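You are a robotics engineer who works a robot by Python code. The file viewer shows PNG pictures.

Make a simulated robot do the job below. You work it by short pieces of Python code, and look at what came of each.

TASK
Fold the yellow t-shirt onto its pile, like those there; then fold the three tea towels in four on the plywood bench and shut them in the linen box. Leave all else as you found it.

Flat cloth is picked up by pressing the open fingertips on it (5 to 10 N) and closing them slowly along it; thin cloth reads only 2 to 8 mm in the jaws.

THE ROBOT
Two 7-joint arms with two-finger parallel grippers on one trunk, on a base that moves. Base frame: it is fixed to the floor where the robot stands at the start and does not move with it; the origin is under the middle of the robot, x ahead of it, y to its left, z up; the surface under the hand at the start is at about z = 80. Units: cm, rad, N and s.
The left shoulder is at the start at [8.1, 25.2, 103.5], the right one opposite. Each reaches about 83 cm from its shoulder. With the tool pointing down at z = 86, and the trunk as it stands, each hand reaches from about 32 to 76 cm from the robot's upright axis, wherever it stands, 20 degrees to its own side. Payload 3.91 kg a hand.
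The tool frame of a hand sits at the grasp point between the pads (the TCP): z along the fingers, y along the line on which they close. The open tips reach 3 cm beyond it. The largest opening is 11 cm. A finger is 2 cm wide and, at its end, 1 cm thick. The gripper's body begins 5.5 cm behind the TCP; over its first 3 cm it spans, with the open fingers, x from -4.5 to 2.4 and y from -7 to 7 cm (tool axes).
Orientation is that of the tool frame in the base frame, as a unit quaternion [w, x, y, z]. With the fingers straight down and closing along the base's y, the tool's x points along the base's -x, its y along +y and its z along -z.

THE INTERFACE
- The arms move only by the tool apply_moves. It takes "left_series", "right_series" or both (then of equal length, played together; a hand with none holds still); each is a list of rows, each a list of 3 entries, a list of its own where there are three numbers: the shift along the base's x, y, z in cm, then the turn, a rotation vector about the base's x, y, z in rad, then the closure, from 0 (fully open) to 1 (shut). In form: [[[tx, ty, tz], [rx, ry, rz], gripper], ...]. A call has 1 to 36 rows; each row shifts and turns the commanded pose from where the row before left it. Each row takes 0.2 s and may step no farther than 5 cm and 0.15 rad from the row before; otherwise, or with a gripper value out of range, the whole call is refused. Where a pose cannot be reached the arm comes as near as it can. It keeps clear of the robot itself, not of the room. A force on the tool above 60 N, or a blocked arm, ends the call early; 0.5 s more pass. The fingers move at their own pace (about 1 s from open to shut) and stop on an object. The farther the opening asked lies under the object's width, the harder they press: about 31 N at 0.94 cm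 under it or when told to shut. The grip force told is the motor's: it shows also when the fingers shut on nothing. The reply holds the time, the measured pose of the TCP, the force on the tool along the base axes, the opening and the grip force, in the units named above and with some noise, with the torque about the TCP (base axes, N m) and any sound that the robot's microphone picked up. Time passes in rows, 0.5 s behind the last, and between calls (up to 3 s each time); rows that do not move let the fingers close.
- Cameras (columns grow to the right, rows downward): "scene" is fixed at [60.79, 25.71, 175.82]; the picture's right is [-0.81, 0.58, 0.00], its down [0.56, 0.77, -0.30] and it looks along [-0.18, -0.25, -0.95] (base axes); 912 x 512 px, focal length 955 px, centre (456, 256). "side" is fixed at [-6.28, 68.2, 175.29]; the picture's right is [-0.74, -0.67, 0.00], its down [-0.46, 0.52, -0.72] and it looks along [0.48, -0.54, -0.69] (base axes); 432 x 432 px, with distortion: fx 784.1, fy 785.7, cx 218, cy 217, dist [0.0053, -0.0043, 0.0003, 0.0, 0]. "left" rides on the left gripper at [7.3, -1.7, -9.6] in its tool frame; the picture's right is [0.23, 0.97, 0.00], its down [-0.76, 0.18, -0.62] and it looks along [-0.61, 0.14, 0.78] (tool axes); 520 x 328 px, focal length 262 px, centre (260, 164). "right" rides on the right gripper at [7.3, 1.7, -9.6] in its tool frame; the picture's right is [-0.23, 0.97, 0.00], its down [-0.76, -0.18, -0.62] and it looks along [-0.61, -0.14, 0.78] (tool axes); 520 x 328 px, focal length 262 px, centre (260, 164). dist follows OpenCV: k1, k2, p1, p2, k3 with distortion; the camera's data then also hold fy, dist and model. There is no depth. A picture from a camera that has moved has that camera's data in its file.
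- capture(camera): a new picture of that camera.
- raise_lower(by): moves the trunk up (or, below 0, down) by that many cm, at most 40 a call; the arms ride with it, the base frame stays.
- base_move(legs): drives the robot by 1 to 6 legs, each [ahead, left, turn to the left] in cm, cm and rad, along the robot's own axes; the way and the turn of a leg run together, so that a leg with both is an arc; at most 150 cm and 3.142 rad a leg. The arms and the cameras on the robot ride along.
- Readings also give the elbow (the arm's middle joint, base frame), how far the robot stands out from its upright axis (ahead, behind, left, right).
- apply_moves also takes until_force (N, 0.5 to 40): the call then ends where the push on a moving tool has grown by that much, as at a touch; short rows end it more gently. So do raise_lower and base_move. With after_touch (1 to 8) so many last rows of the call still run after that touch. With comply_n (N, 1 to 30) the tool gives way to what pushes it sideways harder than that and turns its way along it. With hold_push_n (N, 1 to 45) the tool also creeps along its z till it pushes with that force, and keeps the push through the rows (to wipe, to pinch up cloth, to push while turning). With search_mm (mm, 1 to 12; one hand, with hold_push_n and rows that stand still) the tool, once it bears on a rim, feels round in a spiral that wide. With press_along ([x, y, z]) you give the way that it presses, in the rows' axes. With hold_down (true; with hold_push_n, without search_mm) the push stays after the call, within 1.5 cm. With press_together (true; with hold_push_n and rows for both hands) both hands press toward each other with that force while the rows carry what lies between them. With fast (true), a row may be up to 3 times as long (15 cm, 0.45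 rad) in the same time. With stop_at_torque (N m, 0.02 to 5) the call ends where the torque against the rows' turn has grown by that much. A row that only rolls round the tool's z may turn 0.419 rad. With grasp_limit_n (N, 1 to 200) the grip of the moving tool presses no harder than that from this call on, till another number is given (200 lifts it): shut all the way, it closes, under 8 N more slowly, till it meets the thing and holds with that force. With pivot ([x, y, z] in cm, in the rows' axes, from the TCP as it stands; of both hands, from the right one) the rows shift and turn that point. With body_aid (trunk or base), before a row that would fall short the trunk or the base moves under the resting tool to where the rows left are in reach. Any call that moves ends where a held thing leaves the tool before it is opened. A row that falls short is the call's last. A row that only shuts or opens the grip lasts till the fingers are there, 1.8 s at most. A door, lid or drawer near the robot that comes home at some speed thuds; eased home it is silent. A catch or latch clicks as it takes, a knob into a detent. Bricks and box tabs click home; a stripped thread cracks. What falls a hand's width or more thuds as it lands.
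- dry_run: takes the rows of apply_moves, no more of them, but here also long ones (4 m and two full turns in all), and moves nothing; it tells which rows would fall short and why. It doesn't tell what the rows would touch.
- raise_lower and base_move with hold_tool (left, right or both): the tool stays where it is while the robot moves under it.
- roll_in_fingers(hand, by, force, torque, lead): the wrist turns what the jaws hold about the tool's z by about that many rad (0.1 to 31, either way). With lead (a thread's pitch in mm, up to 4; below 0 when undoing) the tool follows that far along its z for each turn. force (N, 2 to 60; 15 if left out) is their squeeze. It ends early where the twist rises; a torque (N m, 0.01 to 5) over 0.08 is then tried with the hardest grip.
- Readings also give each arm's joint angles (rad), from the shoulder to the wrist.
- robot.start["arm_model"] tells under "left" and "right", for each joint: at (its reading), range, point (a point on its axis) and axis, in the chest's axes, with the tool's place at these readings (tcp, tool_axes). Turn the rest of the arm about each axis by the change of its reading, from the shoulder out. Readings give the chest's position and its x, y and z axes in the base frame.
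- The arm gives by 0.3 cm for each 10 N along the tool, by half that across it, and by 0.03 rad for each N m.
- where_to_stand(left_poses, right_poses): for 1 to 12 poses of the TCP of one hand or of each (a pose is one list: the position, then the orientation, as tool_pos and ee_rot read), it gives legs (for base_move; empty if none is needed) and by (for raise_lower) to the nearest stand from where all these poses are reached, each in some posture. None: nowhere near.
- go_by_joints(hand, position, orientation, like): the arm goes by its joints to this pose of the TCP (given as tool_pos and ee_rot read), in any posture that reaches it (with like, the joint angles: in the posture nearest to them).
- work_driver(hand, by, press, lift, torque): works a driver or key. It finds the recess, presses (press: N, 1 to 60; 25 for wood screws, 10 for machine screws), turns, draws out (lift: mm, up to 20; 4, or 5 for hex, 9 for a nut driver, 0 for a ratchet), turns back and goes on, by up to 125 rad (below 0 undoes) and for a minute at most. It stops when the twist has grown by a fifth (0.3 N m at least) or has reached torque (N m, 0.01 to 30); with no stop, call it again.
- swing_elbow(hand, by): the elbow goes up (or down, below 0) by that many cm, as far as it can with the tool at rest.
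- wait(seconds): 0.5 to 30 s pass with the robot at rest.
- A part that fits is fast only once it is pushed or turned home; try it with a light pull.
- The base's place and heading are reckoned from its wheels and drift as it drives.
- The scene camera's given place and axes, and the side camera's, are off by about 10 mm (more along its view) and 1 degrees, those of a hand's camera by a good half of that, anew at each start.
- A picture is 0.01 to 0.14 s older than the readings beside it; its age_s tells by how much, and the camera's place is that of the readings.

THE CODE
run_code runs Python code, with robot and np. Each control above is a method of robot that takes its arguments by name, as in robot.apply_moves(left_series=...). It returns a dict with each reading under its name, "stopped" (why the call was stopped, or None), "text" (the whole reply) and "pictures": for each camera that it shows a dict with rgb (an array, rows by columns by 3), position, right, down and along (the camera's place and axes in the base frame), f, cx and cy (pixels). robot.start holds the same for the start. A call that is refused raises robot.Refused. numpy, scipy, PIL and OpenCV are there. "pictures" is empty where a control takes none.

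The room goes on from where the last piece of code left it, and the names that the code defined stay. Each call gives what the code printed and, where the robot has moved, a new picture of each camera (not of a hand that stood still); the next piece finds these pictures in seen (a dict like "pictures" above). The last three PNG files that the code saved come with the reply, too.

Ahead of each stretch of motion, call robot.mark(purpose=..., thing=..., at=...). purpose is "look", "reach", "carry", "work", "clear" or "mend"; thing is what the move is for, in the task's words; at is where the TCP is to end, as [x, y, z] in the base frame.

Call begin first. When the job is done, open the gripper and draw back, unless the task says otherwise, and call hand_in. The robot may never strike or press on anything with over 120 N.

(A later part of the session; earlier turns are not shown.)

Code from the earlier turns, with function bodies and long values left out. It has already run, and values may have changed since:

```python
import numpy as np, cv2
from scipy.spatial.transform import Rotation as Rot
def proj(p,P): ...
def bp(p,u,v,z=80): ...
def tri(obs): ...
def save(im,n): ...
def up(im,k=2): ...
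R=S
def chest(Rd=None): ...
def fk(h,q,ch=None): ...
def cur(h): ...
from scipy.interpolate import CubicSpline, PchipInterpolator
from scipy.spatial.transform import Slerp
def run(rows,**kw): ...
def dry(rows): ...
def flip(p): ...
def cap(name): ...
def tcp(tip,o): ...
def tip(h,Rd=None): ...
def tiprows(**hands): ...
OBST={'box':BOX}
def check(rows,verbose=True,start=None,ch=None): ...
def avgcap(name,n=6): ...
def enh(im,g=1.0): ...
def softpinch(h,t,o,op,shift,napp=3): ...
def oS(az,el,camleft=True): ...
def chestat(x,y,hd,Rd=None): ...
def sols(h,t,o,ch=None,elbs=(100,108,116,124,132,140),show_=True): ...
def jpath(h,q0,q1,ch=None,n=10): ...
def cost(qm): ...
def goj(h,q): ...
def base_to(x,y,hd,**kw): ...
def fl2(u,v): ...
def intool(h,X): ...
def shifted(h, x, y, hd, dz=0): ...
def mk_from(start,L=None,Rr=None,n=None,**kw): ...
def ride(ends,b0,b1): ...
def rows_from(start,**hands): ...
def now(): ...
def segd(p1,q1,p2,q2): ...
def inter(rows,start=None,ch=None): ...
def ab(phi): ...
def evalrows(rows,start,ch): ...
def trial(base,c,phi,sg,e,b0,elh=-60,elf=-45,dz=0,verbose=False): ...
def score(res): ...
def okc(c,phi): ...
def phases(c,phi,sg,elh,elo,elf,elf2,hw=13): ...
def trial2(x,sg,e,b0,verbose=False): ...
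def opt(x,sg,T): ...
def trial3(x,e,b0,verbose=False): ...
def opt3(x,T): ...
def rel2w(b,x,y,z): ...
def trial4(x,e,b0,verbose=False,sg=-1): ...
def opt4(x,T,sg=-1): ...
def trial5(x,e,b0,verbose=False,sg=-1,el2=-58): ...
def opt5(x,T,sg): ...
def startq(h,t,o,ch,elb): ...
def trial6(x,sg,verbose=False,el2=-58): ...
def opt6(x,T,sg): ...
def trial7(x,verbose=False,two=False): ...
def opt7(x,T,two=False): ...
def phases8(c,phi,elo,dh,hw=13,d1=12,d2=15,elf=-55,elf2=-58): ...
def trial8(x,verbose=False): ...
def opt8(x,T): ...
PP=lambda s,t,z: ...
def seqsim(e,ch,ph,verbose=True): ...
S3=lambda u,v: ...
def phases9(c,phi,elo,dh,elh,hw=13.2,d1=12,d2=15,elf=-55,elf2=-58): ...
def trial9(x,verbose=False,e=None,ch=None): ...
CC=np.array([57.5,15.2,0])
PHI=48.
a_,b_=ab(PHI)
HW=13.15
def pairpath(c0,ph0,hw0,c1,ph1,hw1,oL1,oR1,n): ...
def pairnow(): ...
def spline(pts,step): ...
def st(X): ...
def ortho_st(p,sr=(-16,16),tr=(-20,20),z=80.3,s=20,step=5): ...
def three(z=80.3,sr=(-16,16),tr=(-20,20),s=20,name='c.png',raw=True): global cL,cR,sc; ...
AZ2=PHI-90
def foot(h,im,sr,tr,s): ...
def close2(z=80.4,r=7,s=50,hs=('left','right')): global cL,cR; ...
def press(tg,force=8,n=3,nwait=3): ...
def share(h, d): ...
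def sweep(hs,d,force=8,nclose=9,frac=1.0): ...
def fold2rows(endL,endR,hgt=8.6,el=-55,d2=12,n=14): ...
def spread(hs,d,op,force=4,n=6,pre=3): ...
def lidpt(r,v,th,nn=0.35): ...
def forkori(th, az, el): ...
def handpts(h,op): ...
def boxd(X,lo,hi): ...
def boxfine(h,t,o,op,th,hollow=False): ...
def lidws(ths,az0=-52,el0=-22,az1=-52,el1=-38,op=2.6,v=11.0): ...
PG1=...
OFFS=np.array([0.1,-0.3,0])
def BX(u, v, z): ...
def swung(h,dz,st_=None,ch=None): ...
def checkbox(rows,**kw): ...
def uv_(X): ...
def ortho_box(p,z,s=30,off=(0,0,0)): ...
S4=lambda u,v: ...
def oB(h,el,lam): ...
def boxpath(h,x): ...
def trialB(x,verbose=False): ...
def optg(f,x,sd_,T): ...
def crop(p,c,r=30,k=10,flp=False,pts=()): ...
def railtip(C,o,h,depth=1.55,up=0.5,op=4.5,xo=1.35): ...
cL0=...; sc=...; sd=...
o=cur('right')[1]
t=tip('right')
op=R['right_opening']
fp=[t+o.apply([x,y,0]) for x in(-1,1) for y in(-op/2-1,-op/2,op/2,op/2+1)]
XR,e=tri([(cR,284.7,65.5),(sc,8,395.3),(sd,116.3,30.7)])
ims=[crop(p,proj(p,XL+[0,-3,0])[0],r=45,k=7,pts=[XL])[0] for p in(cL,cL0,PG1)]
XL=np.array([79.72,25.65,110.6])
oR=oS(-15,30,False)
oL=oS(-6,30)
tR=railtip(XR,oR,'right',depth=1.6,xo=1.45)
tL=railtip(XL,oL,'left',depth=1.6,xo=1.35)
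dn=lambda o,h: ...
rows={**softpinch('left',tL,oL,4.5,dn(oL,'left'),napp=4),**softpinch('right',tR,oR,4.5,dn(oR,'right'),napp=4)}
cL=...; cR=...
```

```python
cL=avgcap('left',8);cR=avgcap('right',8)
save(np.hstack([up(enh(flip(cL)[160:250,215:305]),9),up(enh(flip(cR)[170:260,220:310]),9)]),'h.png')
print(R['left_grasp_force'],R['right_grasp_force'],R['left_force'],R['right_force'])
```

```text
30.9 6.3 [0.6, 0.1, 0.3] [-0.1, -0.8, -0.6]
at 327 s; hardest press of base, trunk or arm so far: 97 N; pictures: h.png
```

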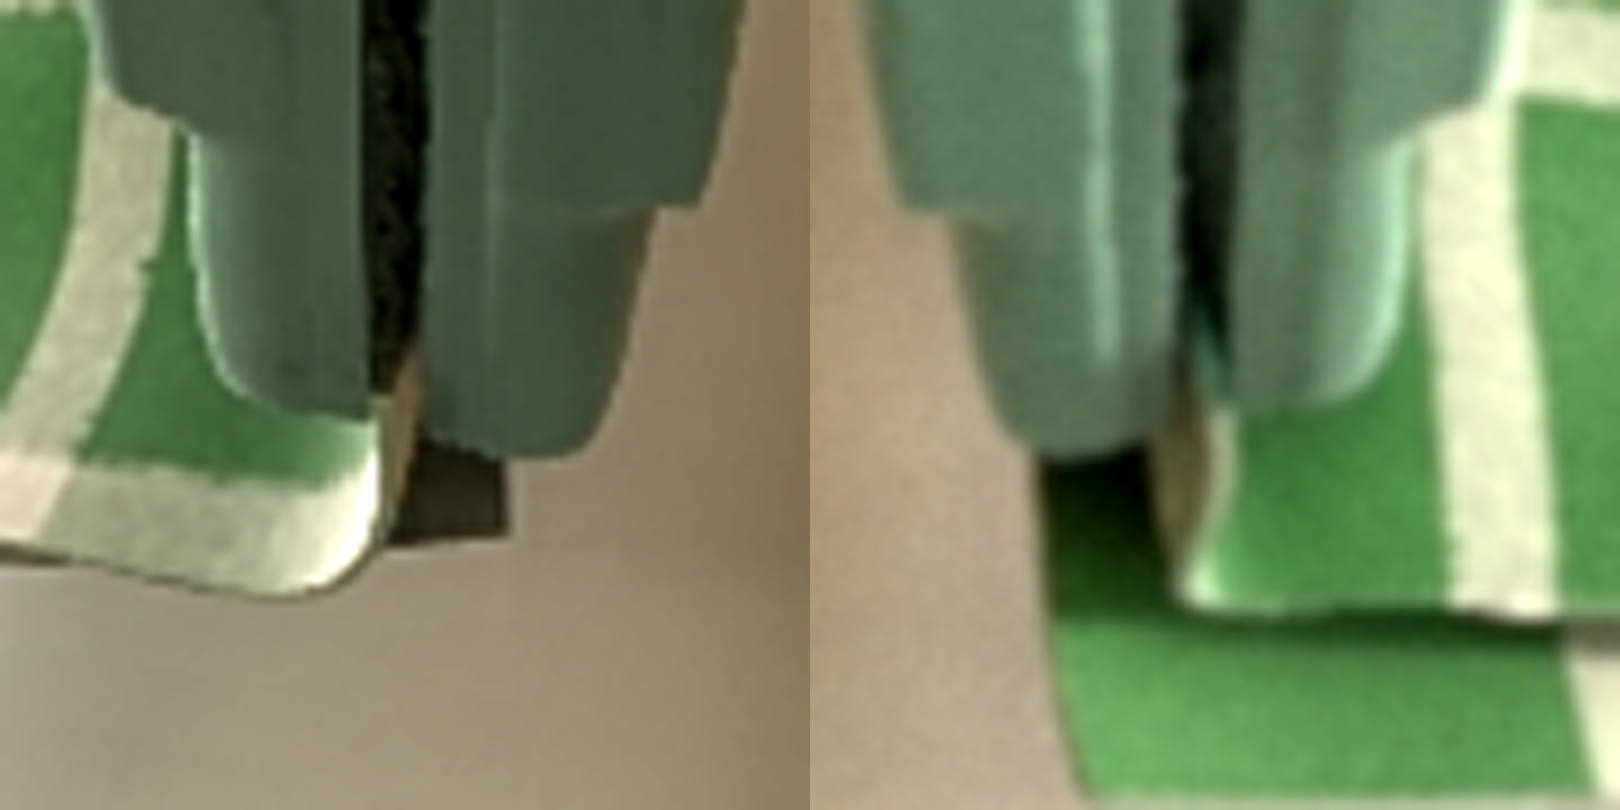

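```python
r=robot.capture(camera='right');print({k:r.get(k) for k in('right_opening','right_grasp_force','left_opening','left_grasp_force')})
def pairspline(keys,n,start=None):
    # keys: (centre, phi, hw, oL, oR)
    if start is None:
        c0,p0,h0=pairnow();start=(c0,p0,h0,cur('left')[1],cur('right')[1])
    K=[start]+keys;V=np.array([[*k[0],k[1],k[2]] for k in K],float)
    d=[max(np.linalg.norm(V[i+1,:3]-V[i,:3])+abs(np.radians(V[i+1,3]-V[i,3]))*V[i,4],28*(K[i+1][3]*K[i][3].inv()).magnitude(),28*(K[i+1][4]*K[i][4].inv()).magnitude()) for i in range(len(keys))]
    t=np.concatenate([[0],np.cumsum(d)]);s=np.arange(1,n+1)/n;s=s-0.55*np.sin(2*np.pi*s)/(2*np.pi);tt=np.clip(s*t[-1],0,t[-1])
    P=PchipInterpolator(t,V)(tt);oL=Slerp(t,Rot.concatenate([k[3] for k in K]))(tt);oR=Slerp(t,Rot.concatenate([k[4] for k in K]))(tt)
    L=[];Rr=[]
    for i in range(n):
        a,b=ab(P[i,3]);L.append((P[i,:3]+b*P[i,4],oL[i]));Rr.append((P[i,:3]-b*P[i,4],oR[i]))
    return L,Rr
oLh=oS(PHI-4,-54);oRh=oS(PHI-15,-48,False)
kHang=(PP(-11.8,0,120.2),PHI,HW,oLh,oRh)
kMid=(np.array([60,10,118.5]),10,12.9,oS(6,-14),oS(0,-12,False))
L,Rr=pairspline([kMid,kHang],24);rows=tiprows(left=L,right=Rr)
check(rows);inter(rows);dry(rows);e=check.ends
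def layrows(pts,start=None,step=3.0,oL=None,oR=None,t0=0,hw=None):
    hw=hw or HW;K=spline(pts,step)
    ws=dict(left=[(PP(k[0],t0+hw,k[1]),oL or oLh) for k in K],right=[(PP(k[0],t0-hw,k[1]),oR or oRh) for k in K])
    return rows_from(start,**ws) if start else tiprows(**ws)
r2=layrows([(-11.8,120.2),(-10,116),(-4,109.5),(4,102.5),(12.3,97.7)],start=e);check(r2,start=e);e2=check.ends
r3=layrows([(12.3,97.7),(9,95.8),(4,91.6),(0,88.5),(-4.5,85.4),(-8.4,83)],start=e2);check(r3,start=e2)
```

```text
{'right_opening': None, 'right_grasp_force': None, 'left_opening': None, 'left_grasp_force': None}
left clear {} elbow end [ 1.19 39.07 99.04] zmin 93.7 maxerr 27.2 q [-0.43 -0.33 -1.17  2.49 -1.72 -1.96 -0.62]
right clear {} elbow end [ 21.   -26.84 138.7 ] zmin 114.9 maxerr 0.0 q [ 2.34  0.67 -1.98  1.78  1.92 -0.73 -1.46]
arm-arm: fore-fore 21.7 fore-hand 21.6 hand-hand 21.6
24 rows: left hand would fall short: row 13, 14, 15, 16, 17, 18, 19, 20, 21, 22, 23, 24 (row 13: the arm would meet the robot's body; short by 1.3 cm and 0.07 rad; another posture of the arm reaches the last pose; with body_aid the robot looks for a place from which the rows are in reach)
left clear {} elbow end [25.14 31.52 94.63] zmin 94.1 maxerr 24.5 q [ 0.37 -0.37 -0.21  2.2  -1.06 -1.98 -0.89]
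right clear {} elbow end [ 37.57  -7.02 123.37] zmin 123.4 maxerr 0.0 q [ 1.77 -0.09 -2.    0.91  1.79 -0.5  -1.5 ]
left clear {'bench': (5.8, 'body')} elbow end [15.27 33.33 94.29] zmin 94.0 maxerr 0.0 q [ 0.06 -0.38 -0.69  1.75 -1.06 -1.88 -0.09]
right clear {'bench': (4.6, 'body'), 'box': (3.0, 'cam')} elbow end [ 29.88 -22.43 118.42] zmin 118.4 maxerr 0.0 q [ 1.63  0.42 -2.17  1.46  0.88 -0.22 -0.83]
at 327 s; hardest press of base, trunk or arm so far: 97 N; pictures: scene, side
```

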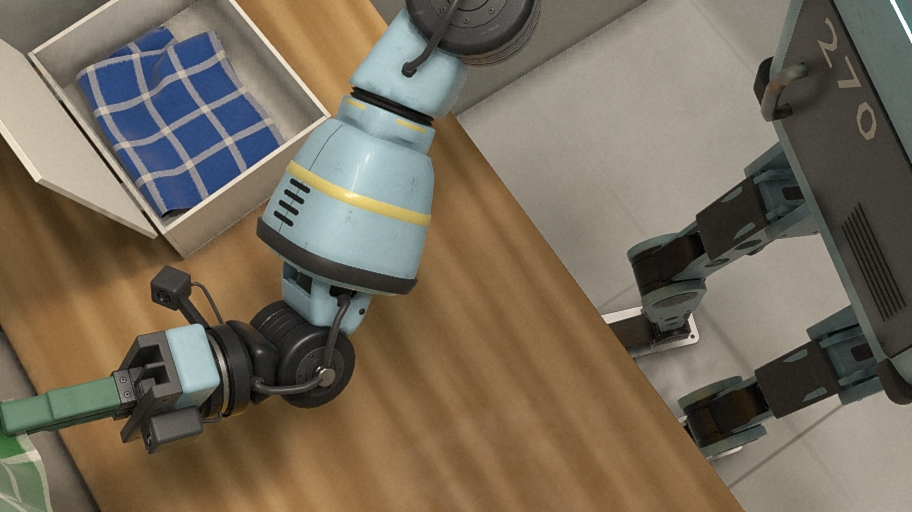

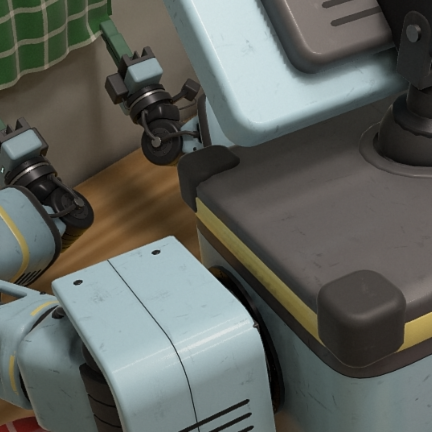

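```python
print(PHI,CC,a_,b_,AZ2,HW,PP(-11.8,HW,120.2),PP(-11.8,-HW,120.2),R['chest position'],R['stands out'])
import linecache
ks=[k for k in linecache.cache.keys() if not k.startswith('/')];print(len(ks),ks[:5],ks[-5:])
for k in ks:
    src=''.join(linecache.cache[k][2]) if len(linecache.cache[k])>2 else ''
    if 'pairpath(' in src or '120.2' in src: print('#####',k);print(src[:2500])
```

```text
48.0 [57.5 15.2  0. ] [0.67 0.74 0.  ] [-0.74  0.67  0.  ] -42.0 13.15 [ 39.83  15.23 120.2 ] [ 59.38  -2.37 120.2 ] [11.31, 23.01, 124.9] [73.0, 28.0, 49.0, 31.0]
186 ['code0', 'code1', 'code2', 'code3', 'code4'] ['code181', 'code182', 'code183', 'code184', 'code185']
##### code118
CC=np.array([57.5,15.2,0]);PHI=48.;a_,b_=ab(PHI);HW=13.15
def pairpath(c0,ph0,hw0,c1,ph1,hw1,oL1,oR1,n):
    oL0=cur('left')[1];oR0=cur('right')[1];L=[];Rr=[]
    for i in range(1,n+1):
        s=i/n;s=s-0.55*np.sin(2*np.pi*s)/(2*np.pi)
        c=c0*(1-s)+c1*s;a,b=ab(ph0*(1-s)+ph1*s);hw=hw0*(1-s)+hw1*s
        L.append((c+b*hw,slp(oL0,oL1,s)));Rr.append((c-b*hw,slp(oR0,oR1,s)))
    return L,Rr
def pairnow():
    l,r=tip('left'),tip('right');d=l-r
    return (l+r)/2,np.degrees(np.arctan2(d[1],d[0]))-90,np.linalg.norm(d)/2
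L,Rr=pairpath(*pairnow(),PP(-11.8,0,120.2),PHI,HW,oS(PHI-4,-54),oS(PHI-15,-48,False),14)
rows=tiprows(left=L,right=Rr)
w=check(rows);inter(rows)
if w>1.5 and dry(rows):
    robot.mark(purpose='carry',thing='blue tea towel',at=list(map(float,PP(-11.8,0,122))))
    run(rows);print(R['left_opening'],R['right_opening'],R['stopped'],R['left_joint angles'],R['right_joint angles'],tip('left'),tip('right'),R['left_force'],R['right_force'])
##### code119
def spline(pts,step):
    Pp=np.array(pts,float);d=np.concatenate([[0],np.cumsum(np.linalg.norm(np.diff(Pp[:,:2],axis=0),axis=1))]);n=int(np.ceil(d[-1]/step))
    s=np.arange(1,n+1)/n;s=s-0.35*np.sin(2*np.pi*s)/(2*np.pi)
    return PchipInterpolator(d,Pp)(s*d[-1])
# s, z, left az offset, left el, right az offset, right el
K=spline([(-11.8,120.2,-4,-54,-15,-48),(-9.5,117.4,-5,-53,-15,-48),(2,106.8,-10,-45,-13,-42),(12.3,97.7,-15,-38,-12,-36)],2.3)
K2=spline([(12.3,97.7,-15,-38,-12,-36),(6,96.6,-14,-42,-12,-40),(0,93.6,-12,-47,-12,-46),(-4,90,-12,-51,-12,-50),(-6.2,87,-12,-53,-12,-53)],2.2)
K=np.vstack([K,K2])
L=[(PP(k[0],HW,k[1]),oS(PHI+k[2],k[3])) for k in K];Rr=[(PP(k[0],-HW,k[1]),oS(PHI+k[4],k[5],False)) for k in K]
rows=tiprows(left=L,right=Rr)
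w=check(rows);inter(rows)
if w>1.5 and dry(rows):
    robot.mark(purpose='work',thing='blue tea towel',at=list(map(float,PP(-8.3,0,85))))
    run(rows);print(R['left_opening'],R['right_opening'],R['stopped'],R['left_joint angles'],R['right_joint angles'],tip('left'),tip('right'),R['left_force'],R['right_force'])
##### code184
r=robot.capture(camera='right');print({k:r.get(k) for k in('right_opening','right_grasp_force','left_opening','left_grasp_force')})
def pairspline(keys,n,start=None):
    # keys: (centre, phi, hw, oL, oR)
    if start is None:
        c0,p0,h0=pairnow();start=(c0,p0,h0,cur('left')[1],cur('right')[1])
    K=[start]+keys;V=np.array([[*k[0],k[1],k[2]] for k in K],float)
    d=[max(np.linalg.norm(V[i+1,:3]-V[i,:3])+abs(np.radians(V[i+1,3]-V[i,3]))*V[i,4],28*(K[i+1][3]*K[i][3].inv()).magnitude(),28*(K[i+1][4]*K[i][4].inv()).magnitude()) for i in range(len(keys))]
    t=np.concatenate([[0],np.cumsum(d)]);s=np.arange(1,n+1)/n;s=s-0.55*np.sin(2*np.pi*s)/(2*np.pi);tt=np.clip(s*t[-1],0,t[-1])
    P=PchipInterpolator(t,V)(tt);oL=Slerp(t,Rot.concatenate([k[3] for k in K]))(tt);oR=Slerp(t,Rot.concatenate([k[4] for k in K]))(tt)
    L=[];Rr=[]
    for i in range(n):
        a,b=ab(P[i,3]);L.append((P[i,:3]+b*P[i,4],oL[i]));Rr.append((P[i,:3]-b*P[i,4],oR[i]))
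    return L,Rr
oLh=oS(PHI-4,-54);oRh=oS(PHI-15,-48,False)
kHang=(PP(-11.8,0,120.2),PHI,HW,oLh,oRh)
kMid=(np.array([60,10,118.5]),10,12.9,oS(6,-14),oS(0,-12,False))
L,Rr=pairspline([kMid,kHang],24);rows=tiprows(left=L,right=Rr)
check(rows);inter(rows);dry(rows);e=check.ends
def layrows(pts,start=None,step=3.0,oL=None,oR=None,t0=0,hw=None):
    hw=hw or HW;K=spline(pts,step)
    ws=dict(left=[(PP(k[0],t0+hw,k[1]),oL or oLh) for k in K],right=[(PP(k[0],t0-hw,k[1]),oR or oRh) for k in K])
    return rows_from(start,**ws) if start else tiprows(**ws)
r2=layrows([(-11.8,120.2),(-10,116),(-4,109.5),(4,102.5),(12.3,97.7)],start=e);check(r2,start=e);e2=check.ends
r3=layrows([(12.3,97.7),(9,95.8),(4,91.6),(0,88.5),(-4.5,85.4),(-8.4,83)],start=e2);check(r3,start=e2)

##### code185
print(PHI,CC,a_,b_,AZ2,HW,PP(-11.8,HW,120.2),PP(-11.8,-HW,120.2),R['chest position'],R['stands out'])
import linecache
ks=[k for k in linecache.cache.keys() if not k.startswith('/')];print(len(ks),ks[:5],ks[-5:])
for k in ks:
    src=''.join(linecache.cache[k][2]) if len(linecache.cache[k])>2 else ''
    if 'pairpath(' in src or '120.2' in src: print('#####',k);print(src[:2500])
at 327 s; hardest press of base, trunk or arm so far: 97 N; pictures: none, as the robot has not moved
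```

```python
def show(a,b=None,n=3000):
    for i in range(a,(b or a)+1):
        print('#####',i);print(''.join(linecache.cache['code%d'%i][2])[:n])
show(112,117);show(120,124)
```

```text
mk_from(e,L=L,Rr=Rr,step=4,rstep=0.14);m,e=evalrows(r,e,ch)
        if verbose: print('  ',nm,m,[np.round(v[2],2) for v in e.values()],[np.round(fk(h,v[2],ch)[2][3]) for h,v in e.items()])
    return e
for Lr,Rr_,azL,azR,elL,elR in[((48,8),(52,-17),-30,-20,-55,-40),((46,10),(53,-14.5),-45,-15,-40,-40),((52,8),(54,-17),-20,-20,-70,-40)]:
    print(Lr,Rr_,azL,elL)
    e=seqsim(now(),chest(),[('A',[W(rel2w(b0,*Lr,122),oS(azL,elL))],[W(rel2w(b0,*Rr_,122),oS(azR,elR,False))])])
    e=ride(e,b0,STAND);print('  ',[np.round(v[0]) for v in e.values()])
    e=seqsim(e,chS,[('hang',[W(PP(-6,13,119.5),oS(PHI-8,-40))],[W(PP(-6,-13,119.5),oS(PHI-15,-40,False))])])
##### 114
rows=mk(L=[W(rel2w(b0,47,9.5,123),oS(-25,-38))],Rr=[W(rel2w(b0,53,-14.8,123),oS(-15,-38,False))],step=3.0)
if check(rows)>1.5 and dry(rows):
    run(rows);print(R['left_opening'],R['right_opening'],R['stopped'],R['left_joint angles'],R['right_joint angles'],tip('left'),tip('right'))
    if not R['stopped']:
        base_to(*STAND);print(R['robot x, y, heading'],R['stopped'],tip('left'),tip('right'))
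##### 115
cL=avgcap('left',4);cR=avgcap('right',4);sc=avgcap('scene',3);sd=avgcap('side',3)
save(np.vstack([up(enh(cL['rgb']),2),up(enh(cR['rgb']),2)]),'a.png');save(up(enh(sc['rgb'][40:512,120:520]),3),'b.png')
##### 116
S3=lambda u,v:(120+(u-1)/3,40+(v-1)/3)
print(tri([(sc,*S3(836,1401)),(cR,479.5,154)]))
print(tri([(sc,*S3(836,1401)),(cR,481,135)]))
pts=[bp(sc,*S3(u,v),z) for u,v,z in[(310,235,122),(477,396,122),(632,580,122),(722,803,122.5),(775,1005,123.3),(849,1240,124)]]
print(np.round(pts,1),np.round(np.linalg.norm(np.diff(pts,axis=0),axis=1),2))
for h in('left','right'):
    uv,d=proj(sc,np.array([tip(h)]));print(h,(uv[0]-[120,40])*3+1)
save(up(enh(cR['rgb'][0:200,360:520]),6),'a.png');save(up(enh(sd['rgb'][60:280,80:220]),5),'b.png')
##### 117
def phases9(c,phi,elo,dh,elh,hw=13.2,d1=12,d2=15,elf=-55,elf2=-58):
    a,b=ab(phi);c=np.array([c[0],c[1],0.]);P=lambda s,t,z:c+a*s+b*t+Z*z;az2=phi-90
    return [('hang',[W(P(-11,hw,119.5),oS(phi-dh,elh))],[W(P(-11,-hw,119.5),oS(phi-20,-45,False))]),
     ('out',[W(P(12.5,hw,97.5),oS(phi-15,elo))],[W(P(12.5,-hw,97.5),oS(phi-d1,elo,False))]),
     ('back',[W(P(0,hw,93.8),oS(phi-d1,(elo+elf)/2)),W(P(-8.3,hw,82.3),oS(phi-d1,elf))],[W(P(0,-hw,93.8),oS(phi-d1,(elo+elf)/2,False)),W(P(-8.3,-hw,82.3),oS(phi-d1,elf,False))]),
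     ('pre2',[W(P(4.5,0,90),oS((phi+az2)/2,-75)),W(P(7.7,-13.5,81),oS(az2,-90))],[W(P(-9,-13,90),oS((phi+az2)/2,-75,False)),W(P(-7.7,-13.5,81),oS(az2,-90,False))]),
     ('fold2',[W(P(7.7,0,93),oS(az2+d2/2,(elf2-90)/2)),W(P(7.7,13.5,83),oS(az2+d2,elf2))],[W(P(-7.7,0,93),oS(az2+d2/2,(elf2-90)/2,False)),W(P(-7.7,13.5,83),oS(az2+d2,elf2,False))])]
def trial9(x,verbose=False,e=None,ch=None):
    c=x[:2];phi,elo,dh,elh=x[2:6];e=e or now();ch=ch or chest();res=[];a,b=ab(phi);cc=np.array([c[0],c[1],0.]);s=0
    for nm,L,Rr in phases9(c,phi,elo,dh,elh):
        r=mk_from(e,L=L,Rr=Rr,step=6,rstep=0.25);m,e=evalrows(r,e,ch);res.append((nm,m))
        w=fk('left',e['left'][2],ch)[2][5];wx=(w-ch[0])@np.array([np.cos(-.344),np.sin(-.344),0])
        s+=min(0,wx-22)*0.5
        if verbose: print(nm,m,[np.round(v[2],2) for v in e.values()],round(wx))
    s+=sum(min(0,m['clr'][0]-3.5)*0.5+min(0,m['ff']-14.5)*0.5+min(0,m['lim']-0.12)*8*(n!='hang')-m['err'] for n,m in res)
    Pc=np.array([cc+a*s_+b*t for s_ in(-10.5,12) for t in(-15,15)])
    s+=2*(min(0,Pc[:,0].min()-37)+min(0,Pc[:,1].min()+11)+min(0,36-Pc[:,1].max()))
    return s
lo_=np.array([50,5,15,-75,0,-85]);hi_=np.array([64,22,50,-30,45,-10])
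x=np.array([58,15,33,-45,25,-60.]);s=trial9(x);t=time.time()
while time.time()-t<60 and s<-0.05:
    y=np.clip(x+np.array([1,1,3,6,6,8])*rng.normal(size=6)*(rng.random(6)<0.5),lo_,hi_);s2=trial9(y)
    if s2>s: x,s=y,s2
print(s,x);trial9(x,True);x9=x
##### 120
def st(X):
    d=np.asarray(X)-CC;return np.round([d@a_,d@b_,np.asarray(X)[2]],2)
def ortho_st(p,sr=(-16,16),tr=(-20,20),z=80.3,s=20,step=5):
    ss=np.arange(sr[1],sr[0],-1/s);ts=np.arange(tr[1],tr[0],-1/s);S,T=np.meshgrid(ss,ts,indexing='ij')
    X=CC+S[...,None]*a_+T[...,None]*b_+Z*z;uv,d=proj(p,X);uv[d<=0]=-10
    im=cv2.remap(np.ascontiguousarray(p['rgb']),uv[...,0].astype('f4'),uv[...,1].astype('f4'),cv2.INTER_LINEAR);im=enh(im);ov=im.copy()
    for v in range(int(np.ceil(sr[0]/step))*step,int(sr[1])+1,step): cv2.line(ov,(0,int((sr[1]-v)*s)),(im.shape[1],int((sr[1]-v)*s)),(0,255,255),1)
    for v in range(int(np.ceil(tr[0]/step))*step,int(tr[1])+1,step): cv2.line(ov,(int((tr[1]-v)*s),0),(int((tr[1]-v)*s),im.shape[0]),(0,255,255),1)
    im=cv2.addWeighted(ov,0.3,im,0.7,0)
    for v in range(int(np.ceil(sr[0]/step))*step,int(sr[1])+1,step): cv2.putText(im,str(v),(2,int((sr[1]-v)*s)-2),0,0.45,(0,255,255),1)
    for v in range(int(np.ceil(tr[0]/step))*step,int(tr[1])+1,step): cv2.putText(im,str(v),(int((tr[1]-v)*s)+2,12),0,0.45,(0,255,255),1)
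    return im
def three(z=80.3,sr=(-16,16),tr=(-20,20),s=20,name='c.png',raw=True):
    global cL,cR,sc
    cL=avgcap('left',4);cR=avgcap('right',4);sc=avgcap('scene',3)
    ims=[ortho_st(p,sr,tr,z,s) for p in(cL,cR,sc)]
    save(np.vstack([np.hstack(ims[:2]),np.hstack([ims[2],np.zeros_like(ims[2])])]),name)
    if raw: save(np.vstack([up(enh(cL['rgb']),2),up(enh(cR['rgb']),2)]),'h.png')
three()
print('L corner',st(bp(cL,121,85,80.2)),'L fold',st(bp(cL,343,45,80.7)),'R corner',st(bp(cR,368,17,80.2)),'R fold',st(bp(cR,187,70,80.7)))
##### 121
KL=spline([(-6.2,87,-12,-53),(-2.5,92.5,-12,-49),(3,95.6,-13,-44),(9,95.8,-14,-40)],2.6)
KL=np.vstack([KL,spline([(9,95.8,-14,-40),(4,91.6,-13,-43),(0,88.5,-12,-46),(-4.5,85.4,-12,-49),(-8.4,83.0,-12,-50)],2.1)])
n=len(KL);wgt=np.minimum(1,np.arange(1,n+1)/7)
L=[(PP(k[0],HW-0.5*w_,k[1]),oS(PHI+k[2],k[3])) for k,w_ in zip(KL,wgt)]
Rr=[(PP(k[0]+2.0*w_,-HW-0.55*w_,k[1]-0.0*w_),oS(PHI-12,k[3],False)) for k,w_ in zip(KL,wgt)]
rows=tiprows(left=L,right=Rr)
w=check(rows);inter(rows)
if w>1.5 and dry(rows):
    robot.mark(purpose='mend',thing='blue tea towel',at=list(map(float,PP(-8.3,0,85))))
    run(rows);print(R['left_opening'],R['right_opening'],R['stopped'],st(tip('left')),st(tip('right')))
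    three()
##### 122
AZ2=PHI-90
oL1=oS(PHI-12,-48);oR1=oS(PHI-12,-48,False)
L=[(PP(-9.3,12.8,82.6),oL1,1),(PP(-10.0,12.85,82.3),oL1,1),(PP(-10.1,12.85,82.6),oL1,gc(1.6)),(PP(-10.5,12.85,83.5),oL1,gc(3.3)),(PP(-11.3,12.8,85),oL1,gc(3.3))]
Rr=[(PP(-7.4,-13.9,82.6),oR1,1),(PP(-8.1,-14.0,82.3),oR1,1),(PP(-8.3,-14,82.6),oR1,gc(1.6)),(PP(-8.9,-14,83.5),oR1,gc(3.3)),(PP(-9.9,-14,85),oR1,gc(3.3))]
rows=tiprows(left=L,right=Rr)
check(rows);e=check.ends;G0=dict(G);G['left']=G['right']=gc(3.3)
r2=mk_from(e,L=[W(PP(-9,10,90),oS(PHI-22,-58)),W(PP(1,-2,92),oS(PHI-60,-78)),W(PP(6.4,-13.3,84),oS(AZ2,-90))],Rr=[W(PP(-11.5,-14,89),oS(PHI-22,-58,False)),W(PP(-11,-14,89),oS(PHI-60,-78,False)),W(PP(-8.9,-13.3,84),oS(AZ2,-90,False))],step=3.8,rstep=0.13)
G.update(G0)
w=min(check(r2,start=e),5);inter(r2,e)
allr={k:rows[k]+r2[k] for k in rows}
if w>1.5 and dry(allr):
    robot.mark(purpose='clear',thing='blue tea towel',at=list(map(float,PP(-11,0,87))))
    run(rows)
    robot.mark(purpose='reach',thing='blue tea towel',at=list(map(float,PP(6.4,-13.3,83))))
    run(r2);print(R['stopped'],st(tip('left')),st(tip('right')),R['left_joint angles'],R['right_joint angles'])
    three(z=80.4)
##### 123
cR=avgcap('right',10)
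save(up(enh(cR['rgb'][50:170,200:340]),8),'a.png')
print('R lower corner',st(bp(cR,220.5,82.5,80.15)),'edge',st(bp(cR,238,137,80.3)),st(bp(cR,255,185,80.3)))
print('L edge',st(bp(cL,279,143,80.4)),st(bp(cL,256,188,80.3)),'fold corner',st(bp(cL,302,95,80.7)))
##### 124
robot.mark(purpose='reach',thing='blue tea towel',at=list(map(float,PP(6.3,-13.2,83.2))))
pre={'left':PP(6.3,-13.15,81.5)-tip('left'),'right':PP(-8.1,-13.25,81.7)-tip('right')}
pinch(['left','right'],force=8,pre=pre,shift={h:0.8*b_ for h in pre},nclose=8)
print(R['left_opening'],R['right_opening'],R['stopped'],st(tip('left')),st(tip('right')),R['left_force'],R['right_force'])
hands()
at 327 s; hardest press of base, trunk or arm so far: 97 N; pictures: none, as the robot has not moved
```

```python
res=[]
for azL in(-35,-20,-5):
  for elL in(-38,-55):
    for c,ph in(((60,8,122),5),((58,8,122),15)):
        kMid=(np.array(c,float),ph,12.9,oS(azL,elL),oS(-10,-35,False))
        L,Rr=pairspline([kMid,kHang],30);rows=tiprows(left=L,right=Rr)
        m,e=evalrows(rows,now(),chest());print(azL,elL,c,ph,m,np.round(e['left'][2],2),np.round(fk('left',e['left'][2])[2][3]),np.round(e['right'][2],2))
```

```text
-35 -38 (60, 8, 122) 5 {'err': np.float64(0.0), 'clr': (3.4, 'lelb/Lwall'), 'ff': np.float64(22.0), 'lim': 0.02} [ 2.35 -0.05 -1.59  1.87  2.01 -1.99  1.38] [ 46.  32. 143.] [ 1.97  0.71 -1.48  1.78  1.64 -1.04 -1.37]
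-35 -38 (58, 8, 122) 15 {'err': np.float64(0.8), 'clr': (4.7, 'lelb/Lwall'), 'ff': np.float64(22.0), 'lim': 0.02} [ 2.35 -0.05 -1.6   1.87  2.01 -1.98  1.37] [ 46.  32. 143.] [ 1.96  0.71 -1.46  1.78  1.63 -1.04 -1.37]
-35 -55 (60, 8, 122) 5 {'err': np.float64(0.0), 'clr': (4.3, 'lelb/Lwall'), 'ff': np.float64(22.0), 'lim': 0.02} [ 2.35 -0.05 -1.59  1.87  2.01 -1.99  1.38] [ 46.  32. 143.] [ 1.97  0.71 -1.48  1.78  1.64 -1.04 -1.37]
-35 -55 (58, 8, 122) 15 {'err': np.float64(0.0), 'clr': (4.9, 'lelb/Lwall'), 'ff': np.float64(22.0), 'lim': 0.02} [ 2.35 -0.05 -1.59  1.87  2.01 -1.99  1.38] [ 46.  32. 143.] [ 1.96  0.71 -1.47  1.78  1.63 -1.04 -1.37]
-20 -38 (60, 8, 122) 5 {'err': np.float64(0.0), 'clr': (6.1, 'relb/Rwall'), 'ff': np.float64(21.8), 'lim': 0.02} [ 2.35 -0.05 -1.6   1.87  2.01 -1.98  1.38] [ 46.  32. 143.] [ 1.97  0.71 -1.48  1.78  1.64 -1.04 -1.37]
-20 -38 (58, 8, 122) 15 {'err': np.float64(0.0), 'clr': (6.5, 'relb/Rwall'), 'ff': np.float64(21.8), 'lim': 0.02} [ 2.35 -0.05 -1.6   1.87  2.01 -1.98  1.38] [ 46.  32. 143.] [ 1.96  0.71 -1.47  1.78  1.63 -1.04 -1.37]
-20 -55 (60, 8, 122) 5 {'err': np.float64(0.0), 'clr': (6.3, 'relb/Rwall'), 'ff': np.float64(21.8), 'lim': 0.02} [ 2.35 -0.05 -1.59  1.87  2.01 -1.99  1.38] [ 46.  32. 143.] [ 1.97  0.71 -1.48  1.78  1.64 -1.03 -1.37]
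-20 -55 (58, 8, 122) 15 {'err': np.float64(0.0), 'clr': (6.7, 'relb/Rwall'), 'ff': np.float64(21.8), 'lim': 0.02} [ 2.35 -0.05 -1.59  1.87  2.01 -1.99  1.38] [ 46.  32. 143.] [ 1.96  0.71 -1.47  1.78  1.63 -1.04 -1.37]
-5 -38 (60, 8, 122) 5 {'err': np.float64(0.0), 'clr': (6.3, 'relb/Rwall'), 'ff': np.float64(21.7), 'lim': 0.02} [ 2.36 -0.05 -1.6   1.87  2.01 -1.98  1.37] [ 46.  32. 143.] [ 1.97  0.71 -1.48  1.78  1.64 -1.04 -1.37]
-5 -38 (58, 8, 122) 15 {'err': np.float64(0.0), 'clr': (6.6, 'relb/Rwall'), 'ff': np.float64(21.7), 'lim': 0.02} [ 2.36 -0.05 -1.6   1.87  2.01 -1.97  1.37] [ 46.  33. 143.] [ 1.96  0.71 -1.47  1.78  1.63 -1.04 -1.37]
-5 -55 (60, 8, 122) 5 {'err': np.float64(0.0), 'clr': (6.4, 'relb/Rwall'), 'ff': np.float64(21.7), 'lim': 0.02} [ 2.35 -0.05 -1.59  1.87  2.01 -1.98  1.38] [ 46.  32. 143.] [ 1.97  0.71 -1.48  1.78  1.64 -1.03 -1.37]
-5 -55 (58, 8, 122) 15 {'err': np.float64(0.0), 'clr': (6.8, 'relb/Rwall'), 'ff': np.float64(21.7), 'lim': 0.02} [ 2.35 -0.05 -1.59  1.87  2.01 -1.99  1.38] [ 46.  32. 143.] [ 1.96  0.71 -1.47  1.78  1.63 -1.04 -1.37]
at 327 s; hardest press of base, trunk or arm so far: 97 N; pictures: none, as the robot has not moved
```

```python
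kMid=(np.array([61,9.5,120.]),7,12.9,oS(-5,-36),oS(-10,-30,False))
L,Rr=pairspline([kMid,kHang],28);rows=tiprows(left=L,right=Rr)
print(max(np.linalg.norm(r[0]) for v in rows.values() for r in v),max(np.linalg.norm(r[1]) for v in rows.values() for r in v))
w=check(rows);inter(rows);e=check.ends
def zrows(K,start=None,dL=(0,0),dR=(0,0),hw=None):
    hw=hw or HW;n=len(K);wg=np.minimum(1,np.arange(1,n+1)/max(1,n*0.6))
    ws=dict(left=[(PP(k[0]+dL[0]*w_,hw+dL[1]*w_,k[1]),oS(PHI+k[2],k[3])) for k,w_ in zip(K,wg)],right=[(PP(k[0]+dR[0]*w_,-hw+dR[1]*w_,k[1]),oS(PHI+k[4],k[5],False)) for k,w_ in zip(K,wg)])
    return rows_from(start,**ws) if start else tiprows(**ws)
KOUT=spline([(-11.8,120.2,-4,-54,-15,-48),(-9.5,117.4,-5,-53,-15,-48),(2,106.8,-10,-45,-13,-42),(12.3,97.7,-15,-38,-12,-36)],2.3)
KBACK=spline([(12.3,97.7,-15,-38,-12,-36),(9,95.6,-14,-40,-12,-40),(4,91.6,-13,-43,-12,-43),(0,88.5,-12,-46,-12,-46),(-4.5,85.4,-12,-49,-12,-49),(-8.0,83.2,-12,-50,-12,-50)],2.1)
r2=zrows(KOUT,e);check(r2,start=e);e2=check.ends
r3=zrows(KBACK,e2);check(r3,start=e2)
print(dry(rows))
```

```text
2.1978946744555343 0.1137005738771797
left clear {} elbow end [ 46.15  32.45 142.7 ] zmin 116.1 maxerr 0.0 q [ 2.35 -0.05 -1.59  1.87  2.01 -1.98  1.38]
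right clear {} elbow end [ 22.86 -28.69 130.76] zmin 114.8 maxerr 0.0 q [ 1.99  0.72 -1.51  1.78  1.65 -1.02 -1.38]
arm-arm: fore-fore 21.7 fore-hand 21.5 hand-hand 21.5
left clear {} elbow end [ 54.16  43.04 131.65] zmin 131.6 maxerr 0.0 q [ 2.05  0.31 -2.35  2.26  1.1  -1.75  1.35]
right clear {} elbow end [ 35.64 -11.24 116.8 ] zmin 116.8 maxerr 0.0 q [ 1.54  0.05 -1.65  1.04  1.34 -0.44 -1.48]
left clear {'bench': (5.2, 'body')} elbow end [ 48.9   28.22 117.04] zmin 117.0 maxerr 0.0 q [ 1.59 -0.16 -2.22  1.79  1.18 -1.72  1.52]
right clear {'bench': (5.2, 'body'), 'box': (3.6, 'cam')} elbow end [ 27.39 -23.27 113.55] zmin 113.6 maxerr 0.0 q [ 1.43  0.49 -1.81  1.43  1.21 -0.45 -1.43]
28 rows: every row is in reach
True
at 327 s; hardest press of base, trunk or arm so far: 97 N; pictures: scene, side
```

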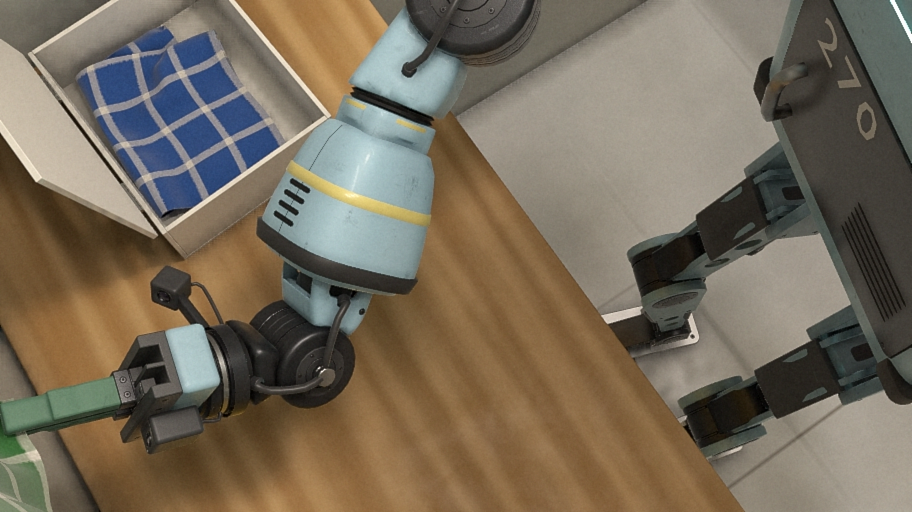

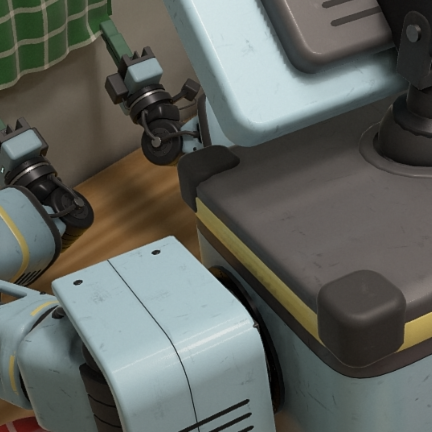

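```python
L,Rr=pairspline([kMid,kHang],24);rows=tiprows(left=L,right=Rr)
if dry(rows):
    robot.mark(purpose='carry',thing='green tea towel',at=list(map(float,PP(-11.8,0,122))))
    run(rows);print(R['left_opening'],R['right_opening'],R['right_grasp_force'],R['stopped'],R['left_joint angles'],R['right_joint angles'],st(tip('left')),st(tip('right')),R['left_force'],R['right_force'])
    cL=avgcap('left',4);cR=avgcap('right',4);sc=avgcap('scene',3);sd=avgcap('side',3)
    save(np.vstack([up(enh(cL['rgb']),2),up(enh(cR['rgb']),2)]),'h.png')
```

```text
24 rows: every row is in reach
0.19 0.19 6.9 None [2.564, -0.066, -1.738, 1.866, 2.124, -1.801, 1.269] [2.014, 0.721, -1.515, 1.792, 1.653, -1.011, -1.363] [-11.84  13.1  120.21] [-11.79 -13.13 120.26] [0.2, -0.1, -0.2] [0.0, 0.4, -1.0]
at 333 s; hardest press of base, trunk or arm so far: 97 N; pictures: scene, right, left, side, h.png
```

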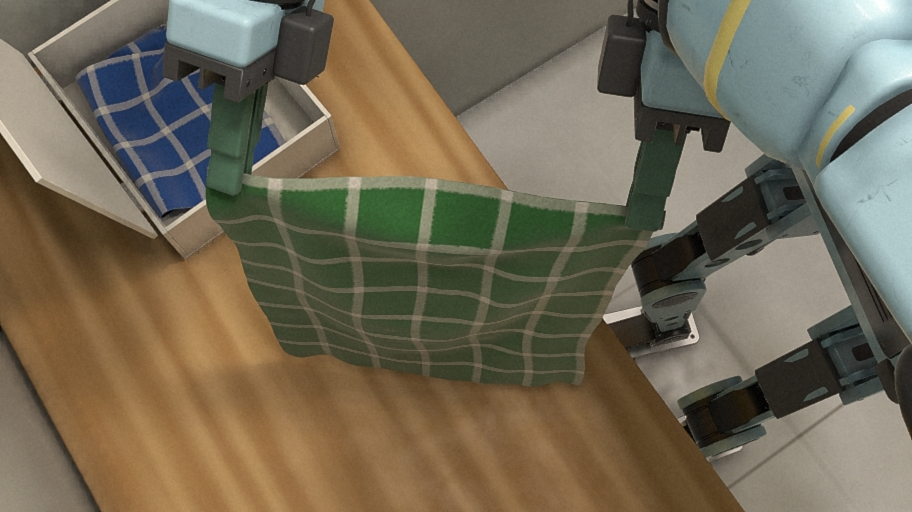

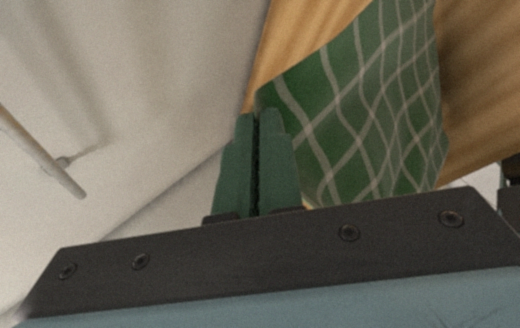

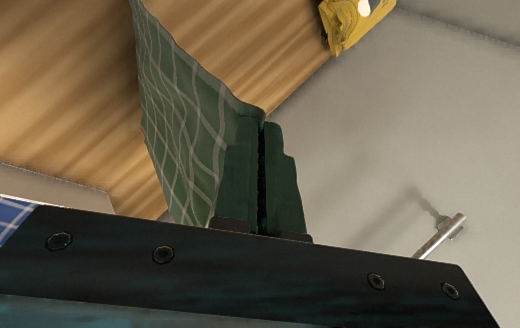

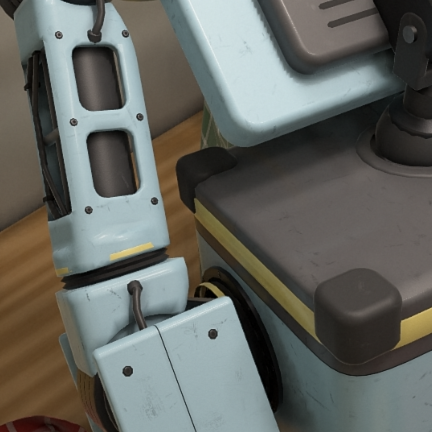

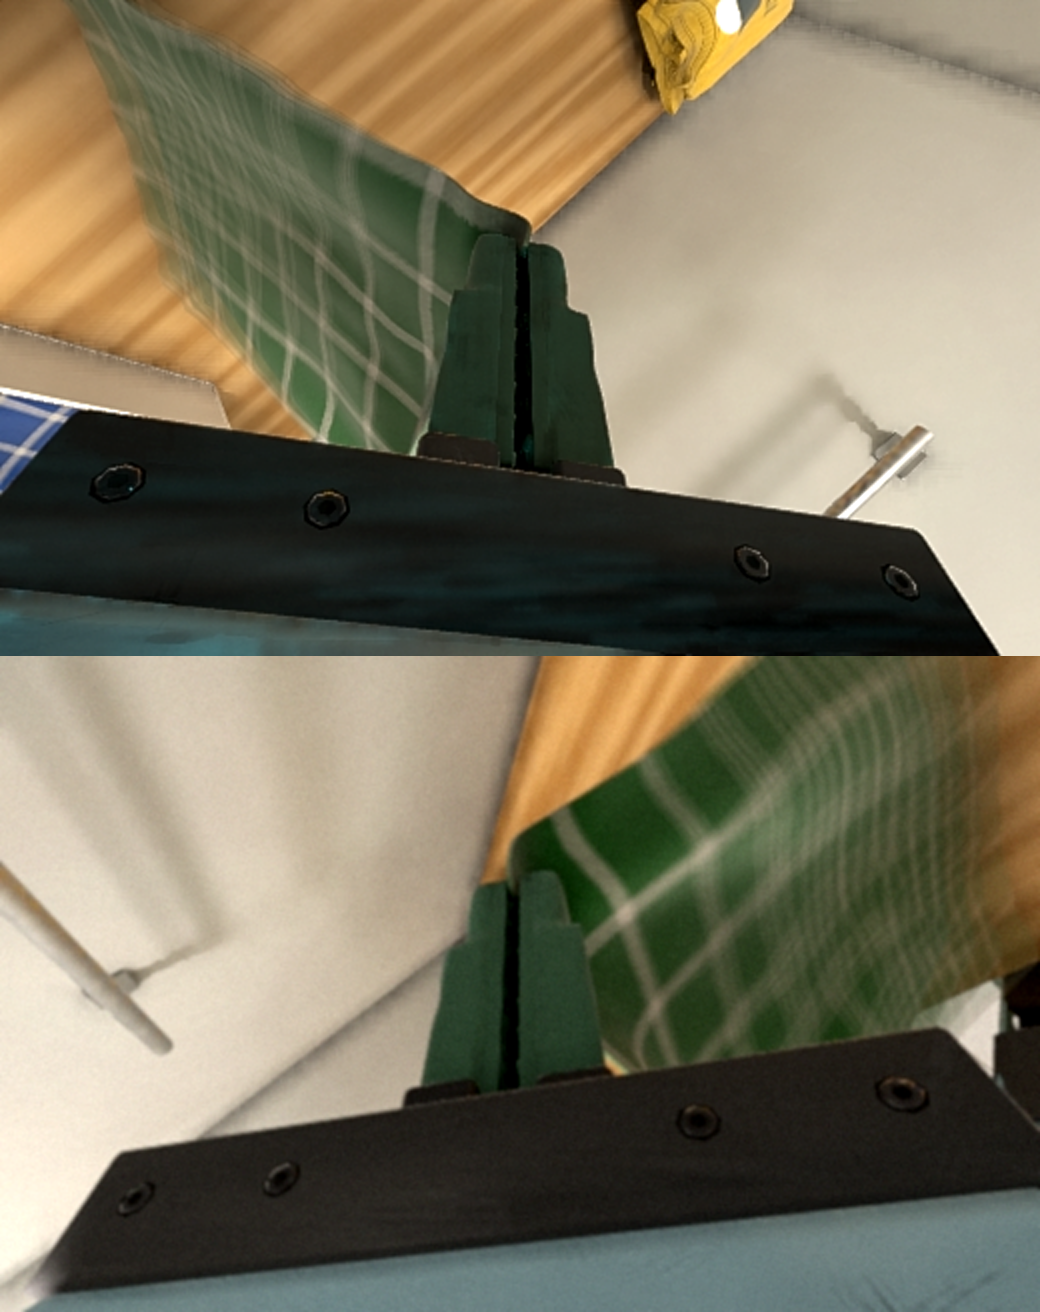

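```python
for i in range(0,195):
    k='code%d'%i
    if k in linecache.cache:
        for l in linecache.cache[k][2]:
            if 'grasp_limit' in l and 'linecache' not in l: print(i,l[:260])
sc=avgcap('scene',3);save(sc['rgb'],'a.png');print(R['text'])
```

```text
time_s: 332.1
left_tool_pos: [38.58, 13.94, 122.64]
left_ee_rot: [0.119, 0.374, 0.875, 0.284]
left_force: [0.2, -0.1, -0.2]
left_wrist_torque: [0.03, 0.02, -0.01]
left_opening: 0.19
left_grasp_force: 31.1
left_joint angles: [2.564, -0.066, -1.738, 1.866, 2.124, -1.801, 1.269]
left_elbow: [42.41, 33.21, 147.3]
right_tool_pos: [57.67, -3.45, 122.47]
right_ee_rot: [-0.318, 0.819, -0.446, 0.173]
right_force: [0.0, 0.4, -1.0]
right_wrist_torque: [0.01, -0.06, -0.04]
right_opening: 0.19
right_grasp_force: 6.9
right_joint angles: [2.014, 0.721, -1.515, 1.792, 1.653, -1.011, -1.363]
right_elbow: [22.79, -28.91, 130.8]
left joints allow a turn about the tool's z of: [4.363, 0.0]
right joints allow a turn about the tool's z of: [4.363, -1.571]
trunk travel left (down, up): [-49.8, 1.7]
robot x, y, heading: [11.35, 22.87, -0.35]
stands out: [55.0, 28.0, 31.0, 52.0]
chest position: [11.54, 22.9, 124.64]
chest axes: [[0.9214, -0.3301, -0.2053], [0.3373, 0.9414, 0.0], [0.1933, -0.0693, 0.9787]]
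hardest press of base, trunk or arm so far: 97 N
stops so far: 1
at 336 s; hardest press of base, trunk or arm so far: 97 N; pictures: a.png
```

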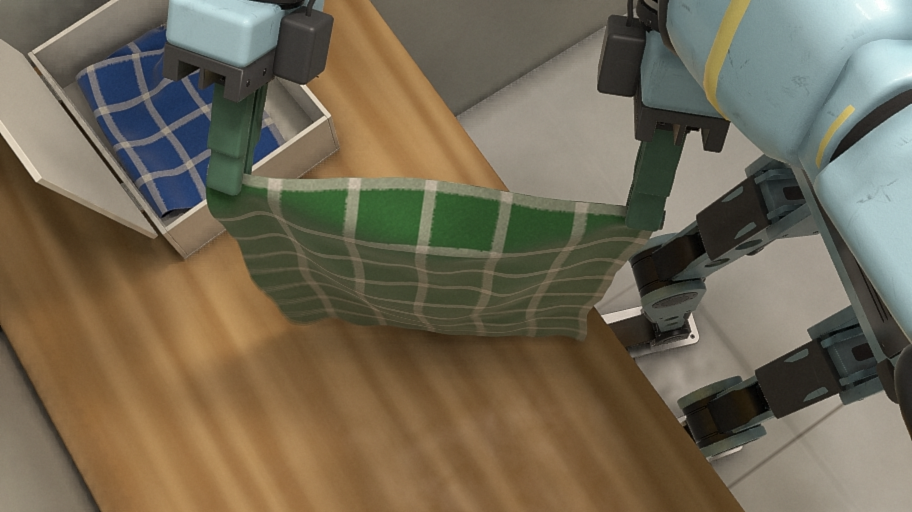

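```python
for i in range(3):
    sc=cap('scene');save(up(enh(sc['rgb'][260:400,240:640]),4),'a%d.png'%i)
for uv in((292,323),(440,335),(584,339)): print(st(bp(sc,*uv,82)+OFFS))
```

```text
[-11.88 -15.18  82.  ]
[-12.23  -0.11  82.  ]
[-13.36  14.34  82.  ]
at 337 s; hardest press of base, trunk or arm so far: 97 N; pictures: a0.png, a1.png, a2.png
```

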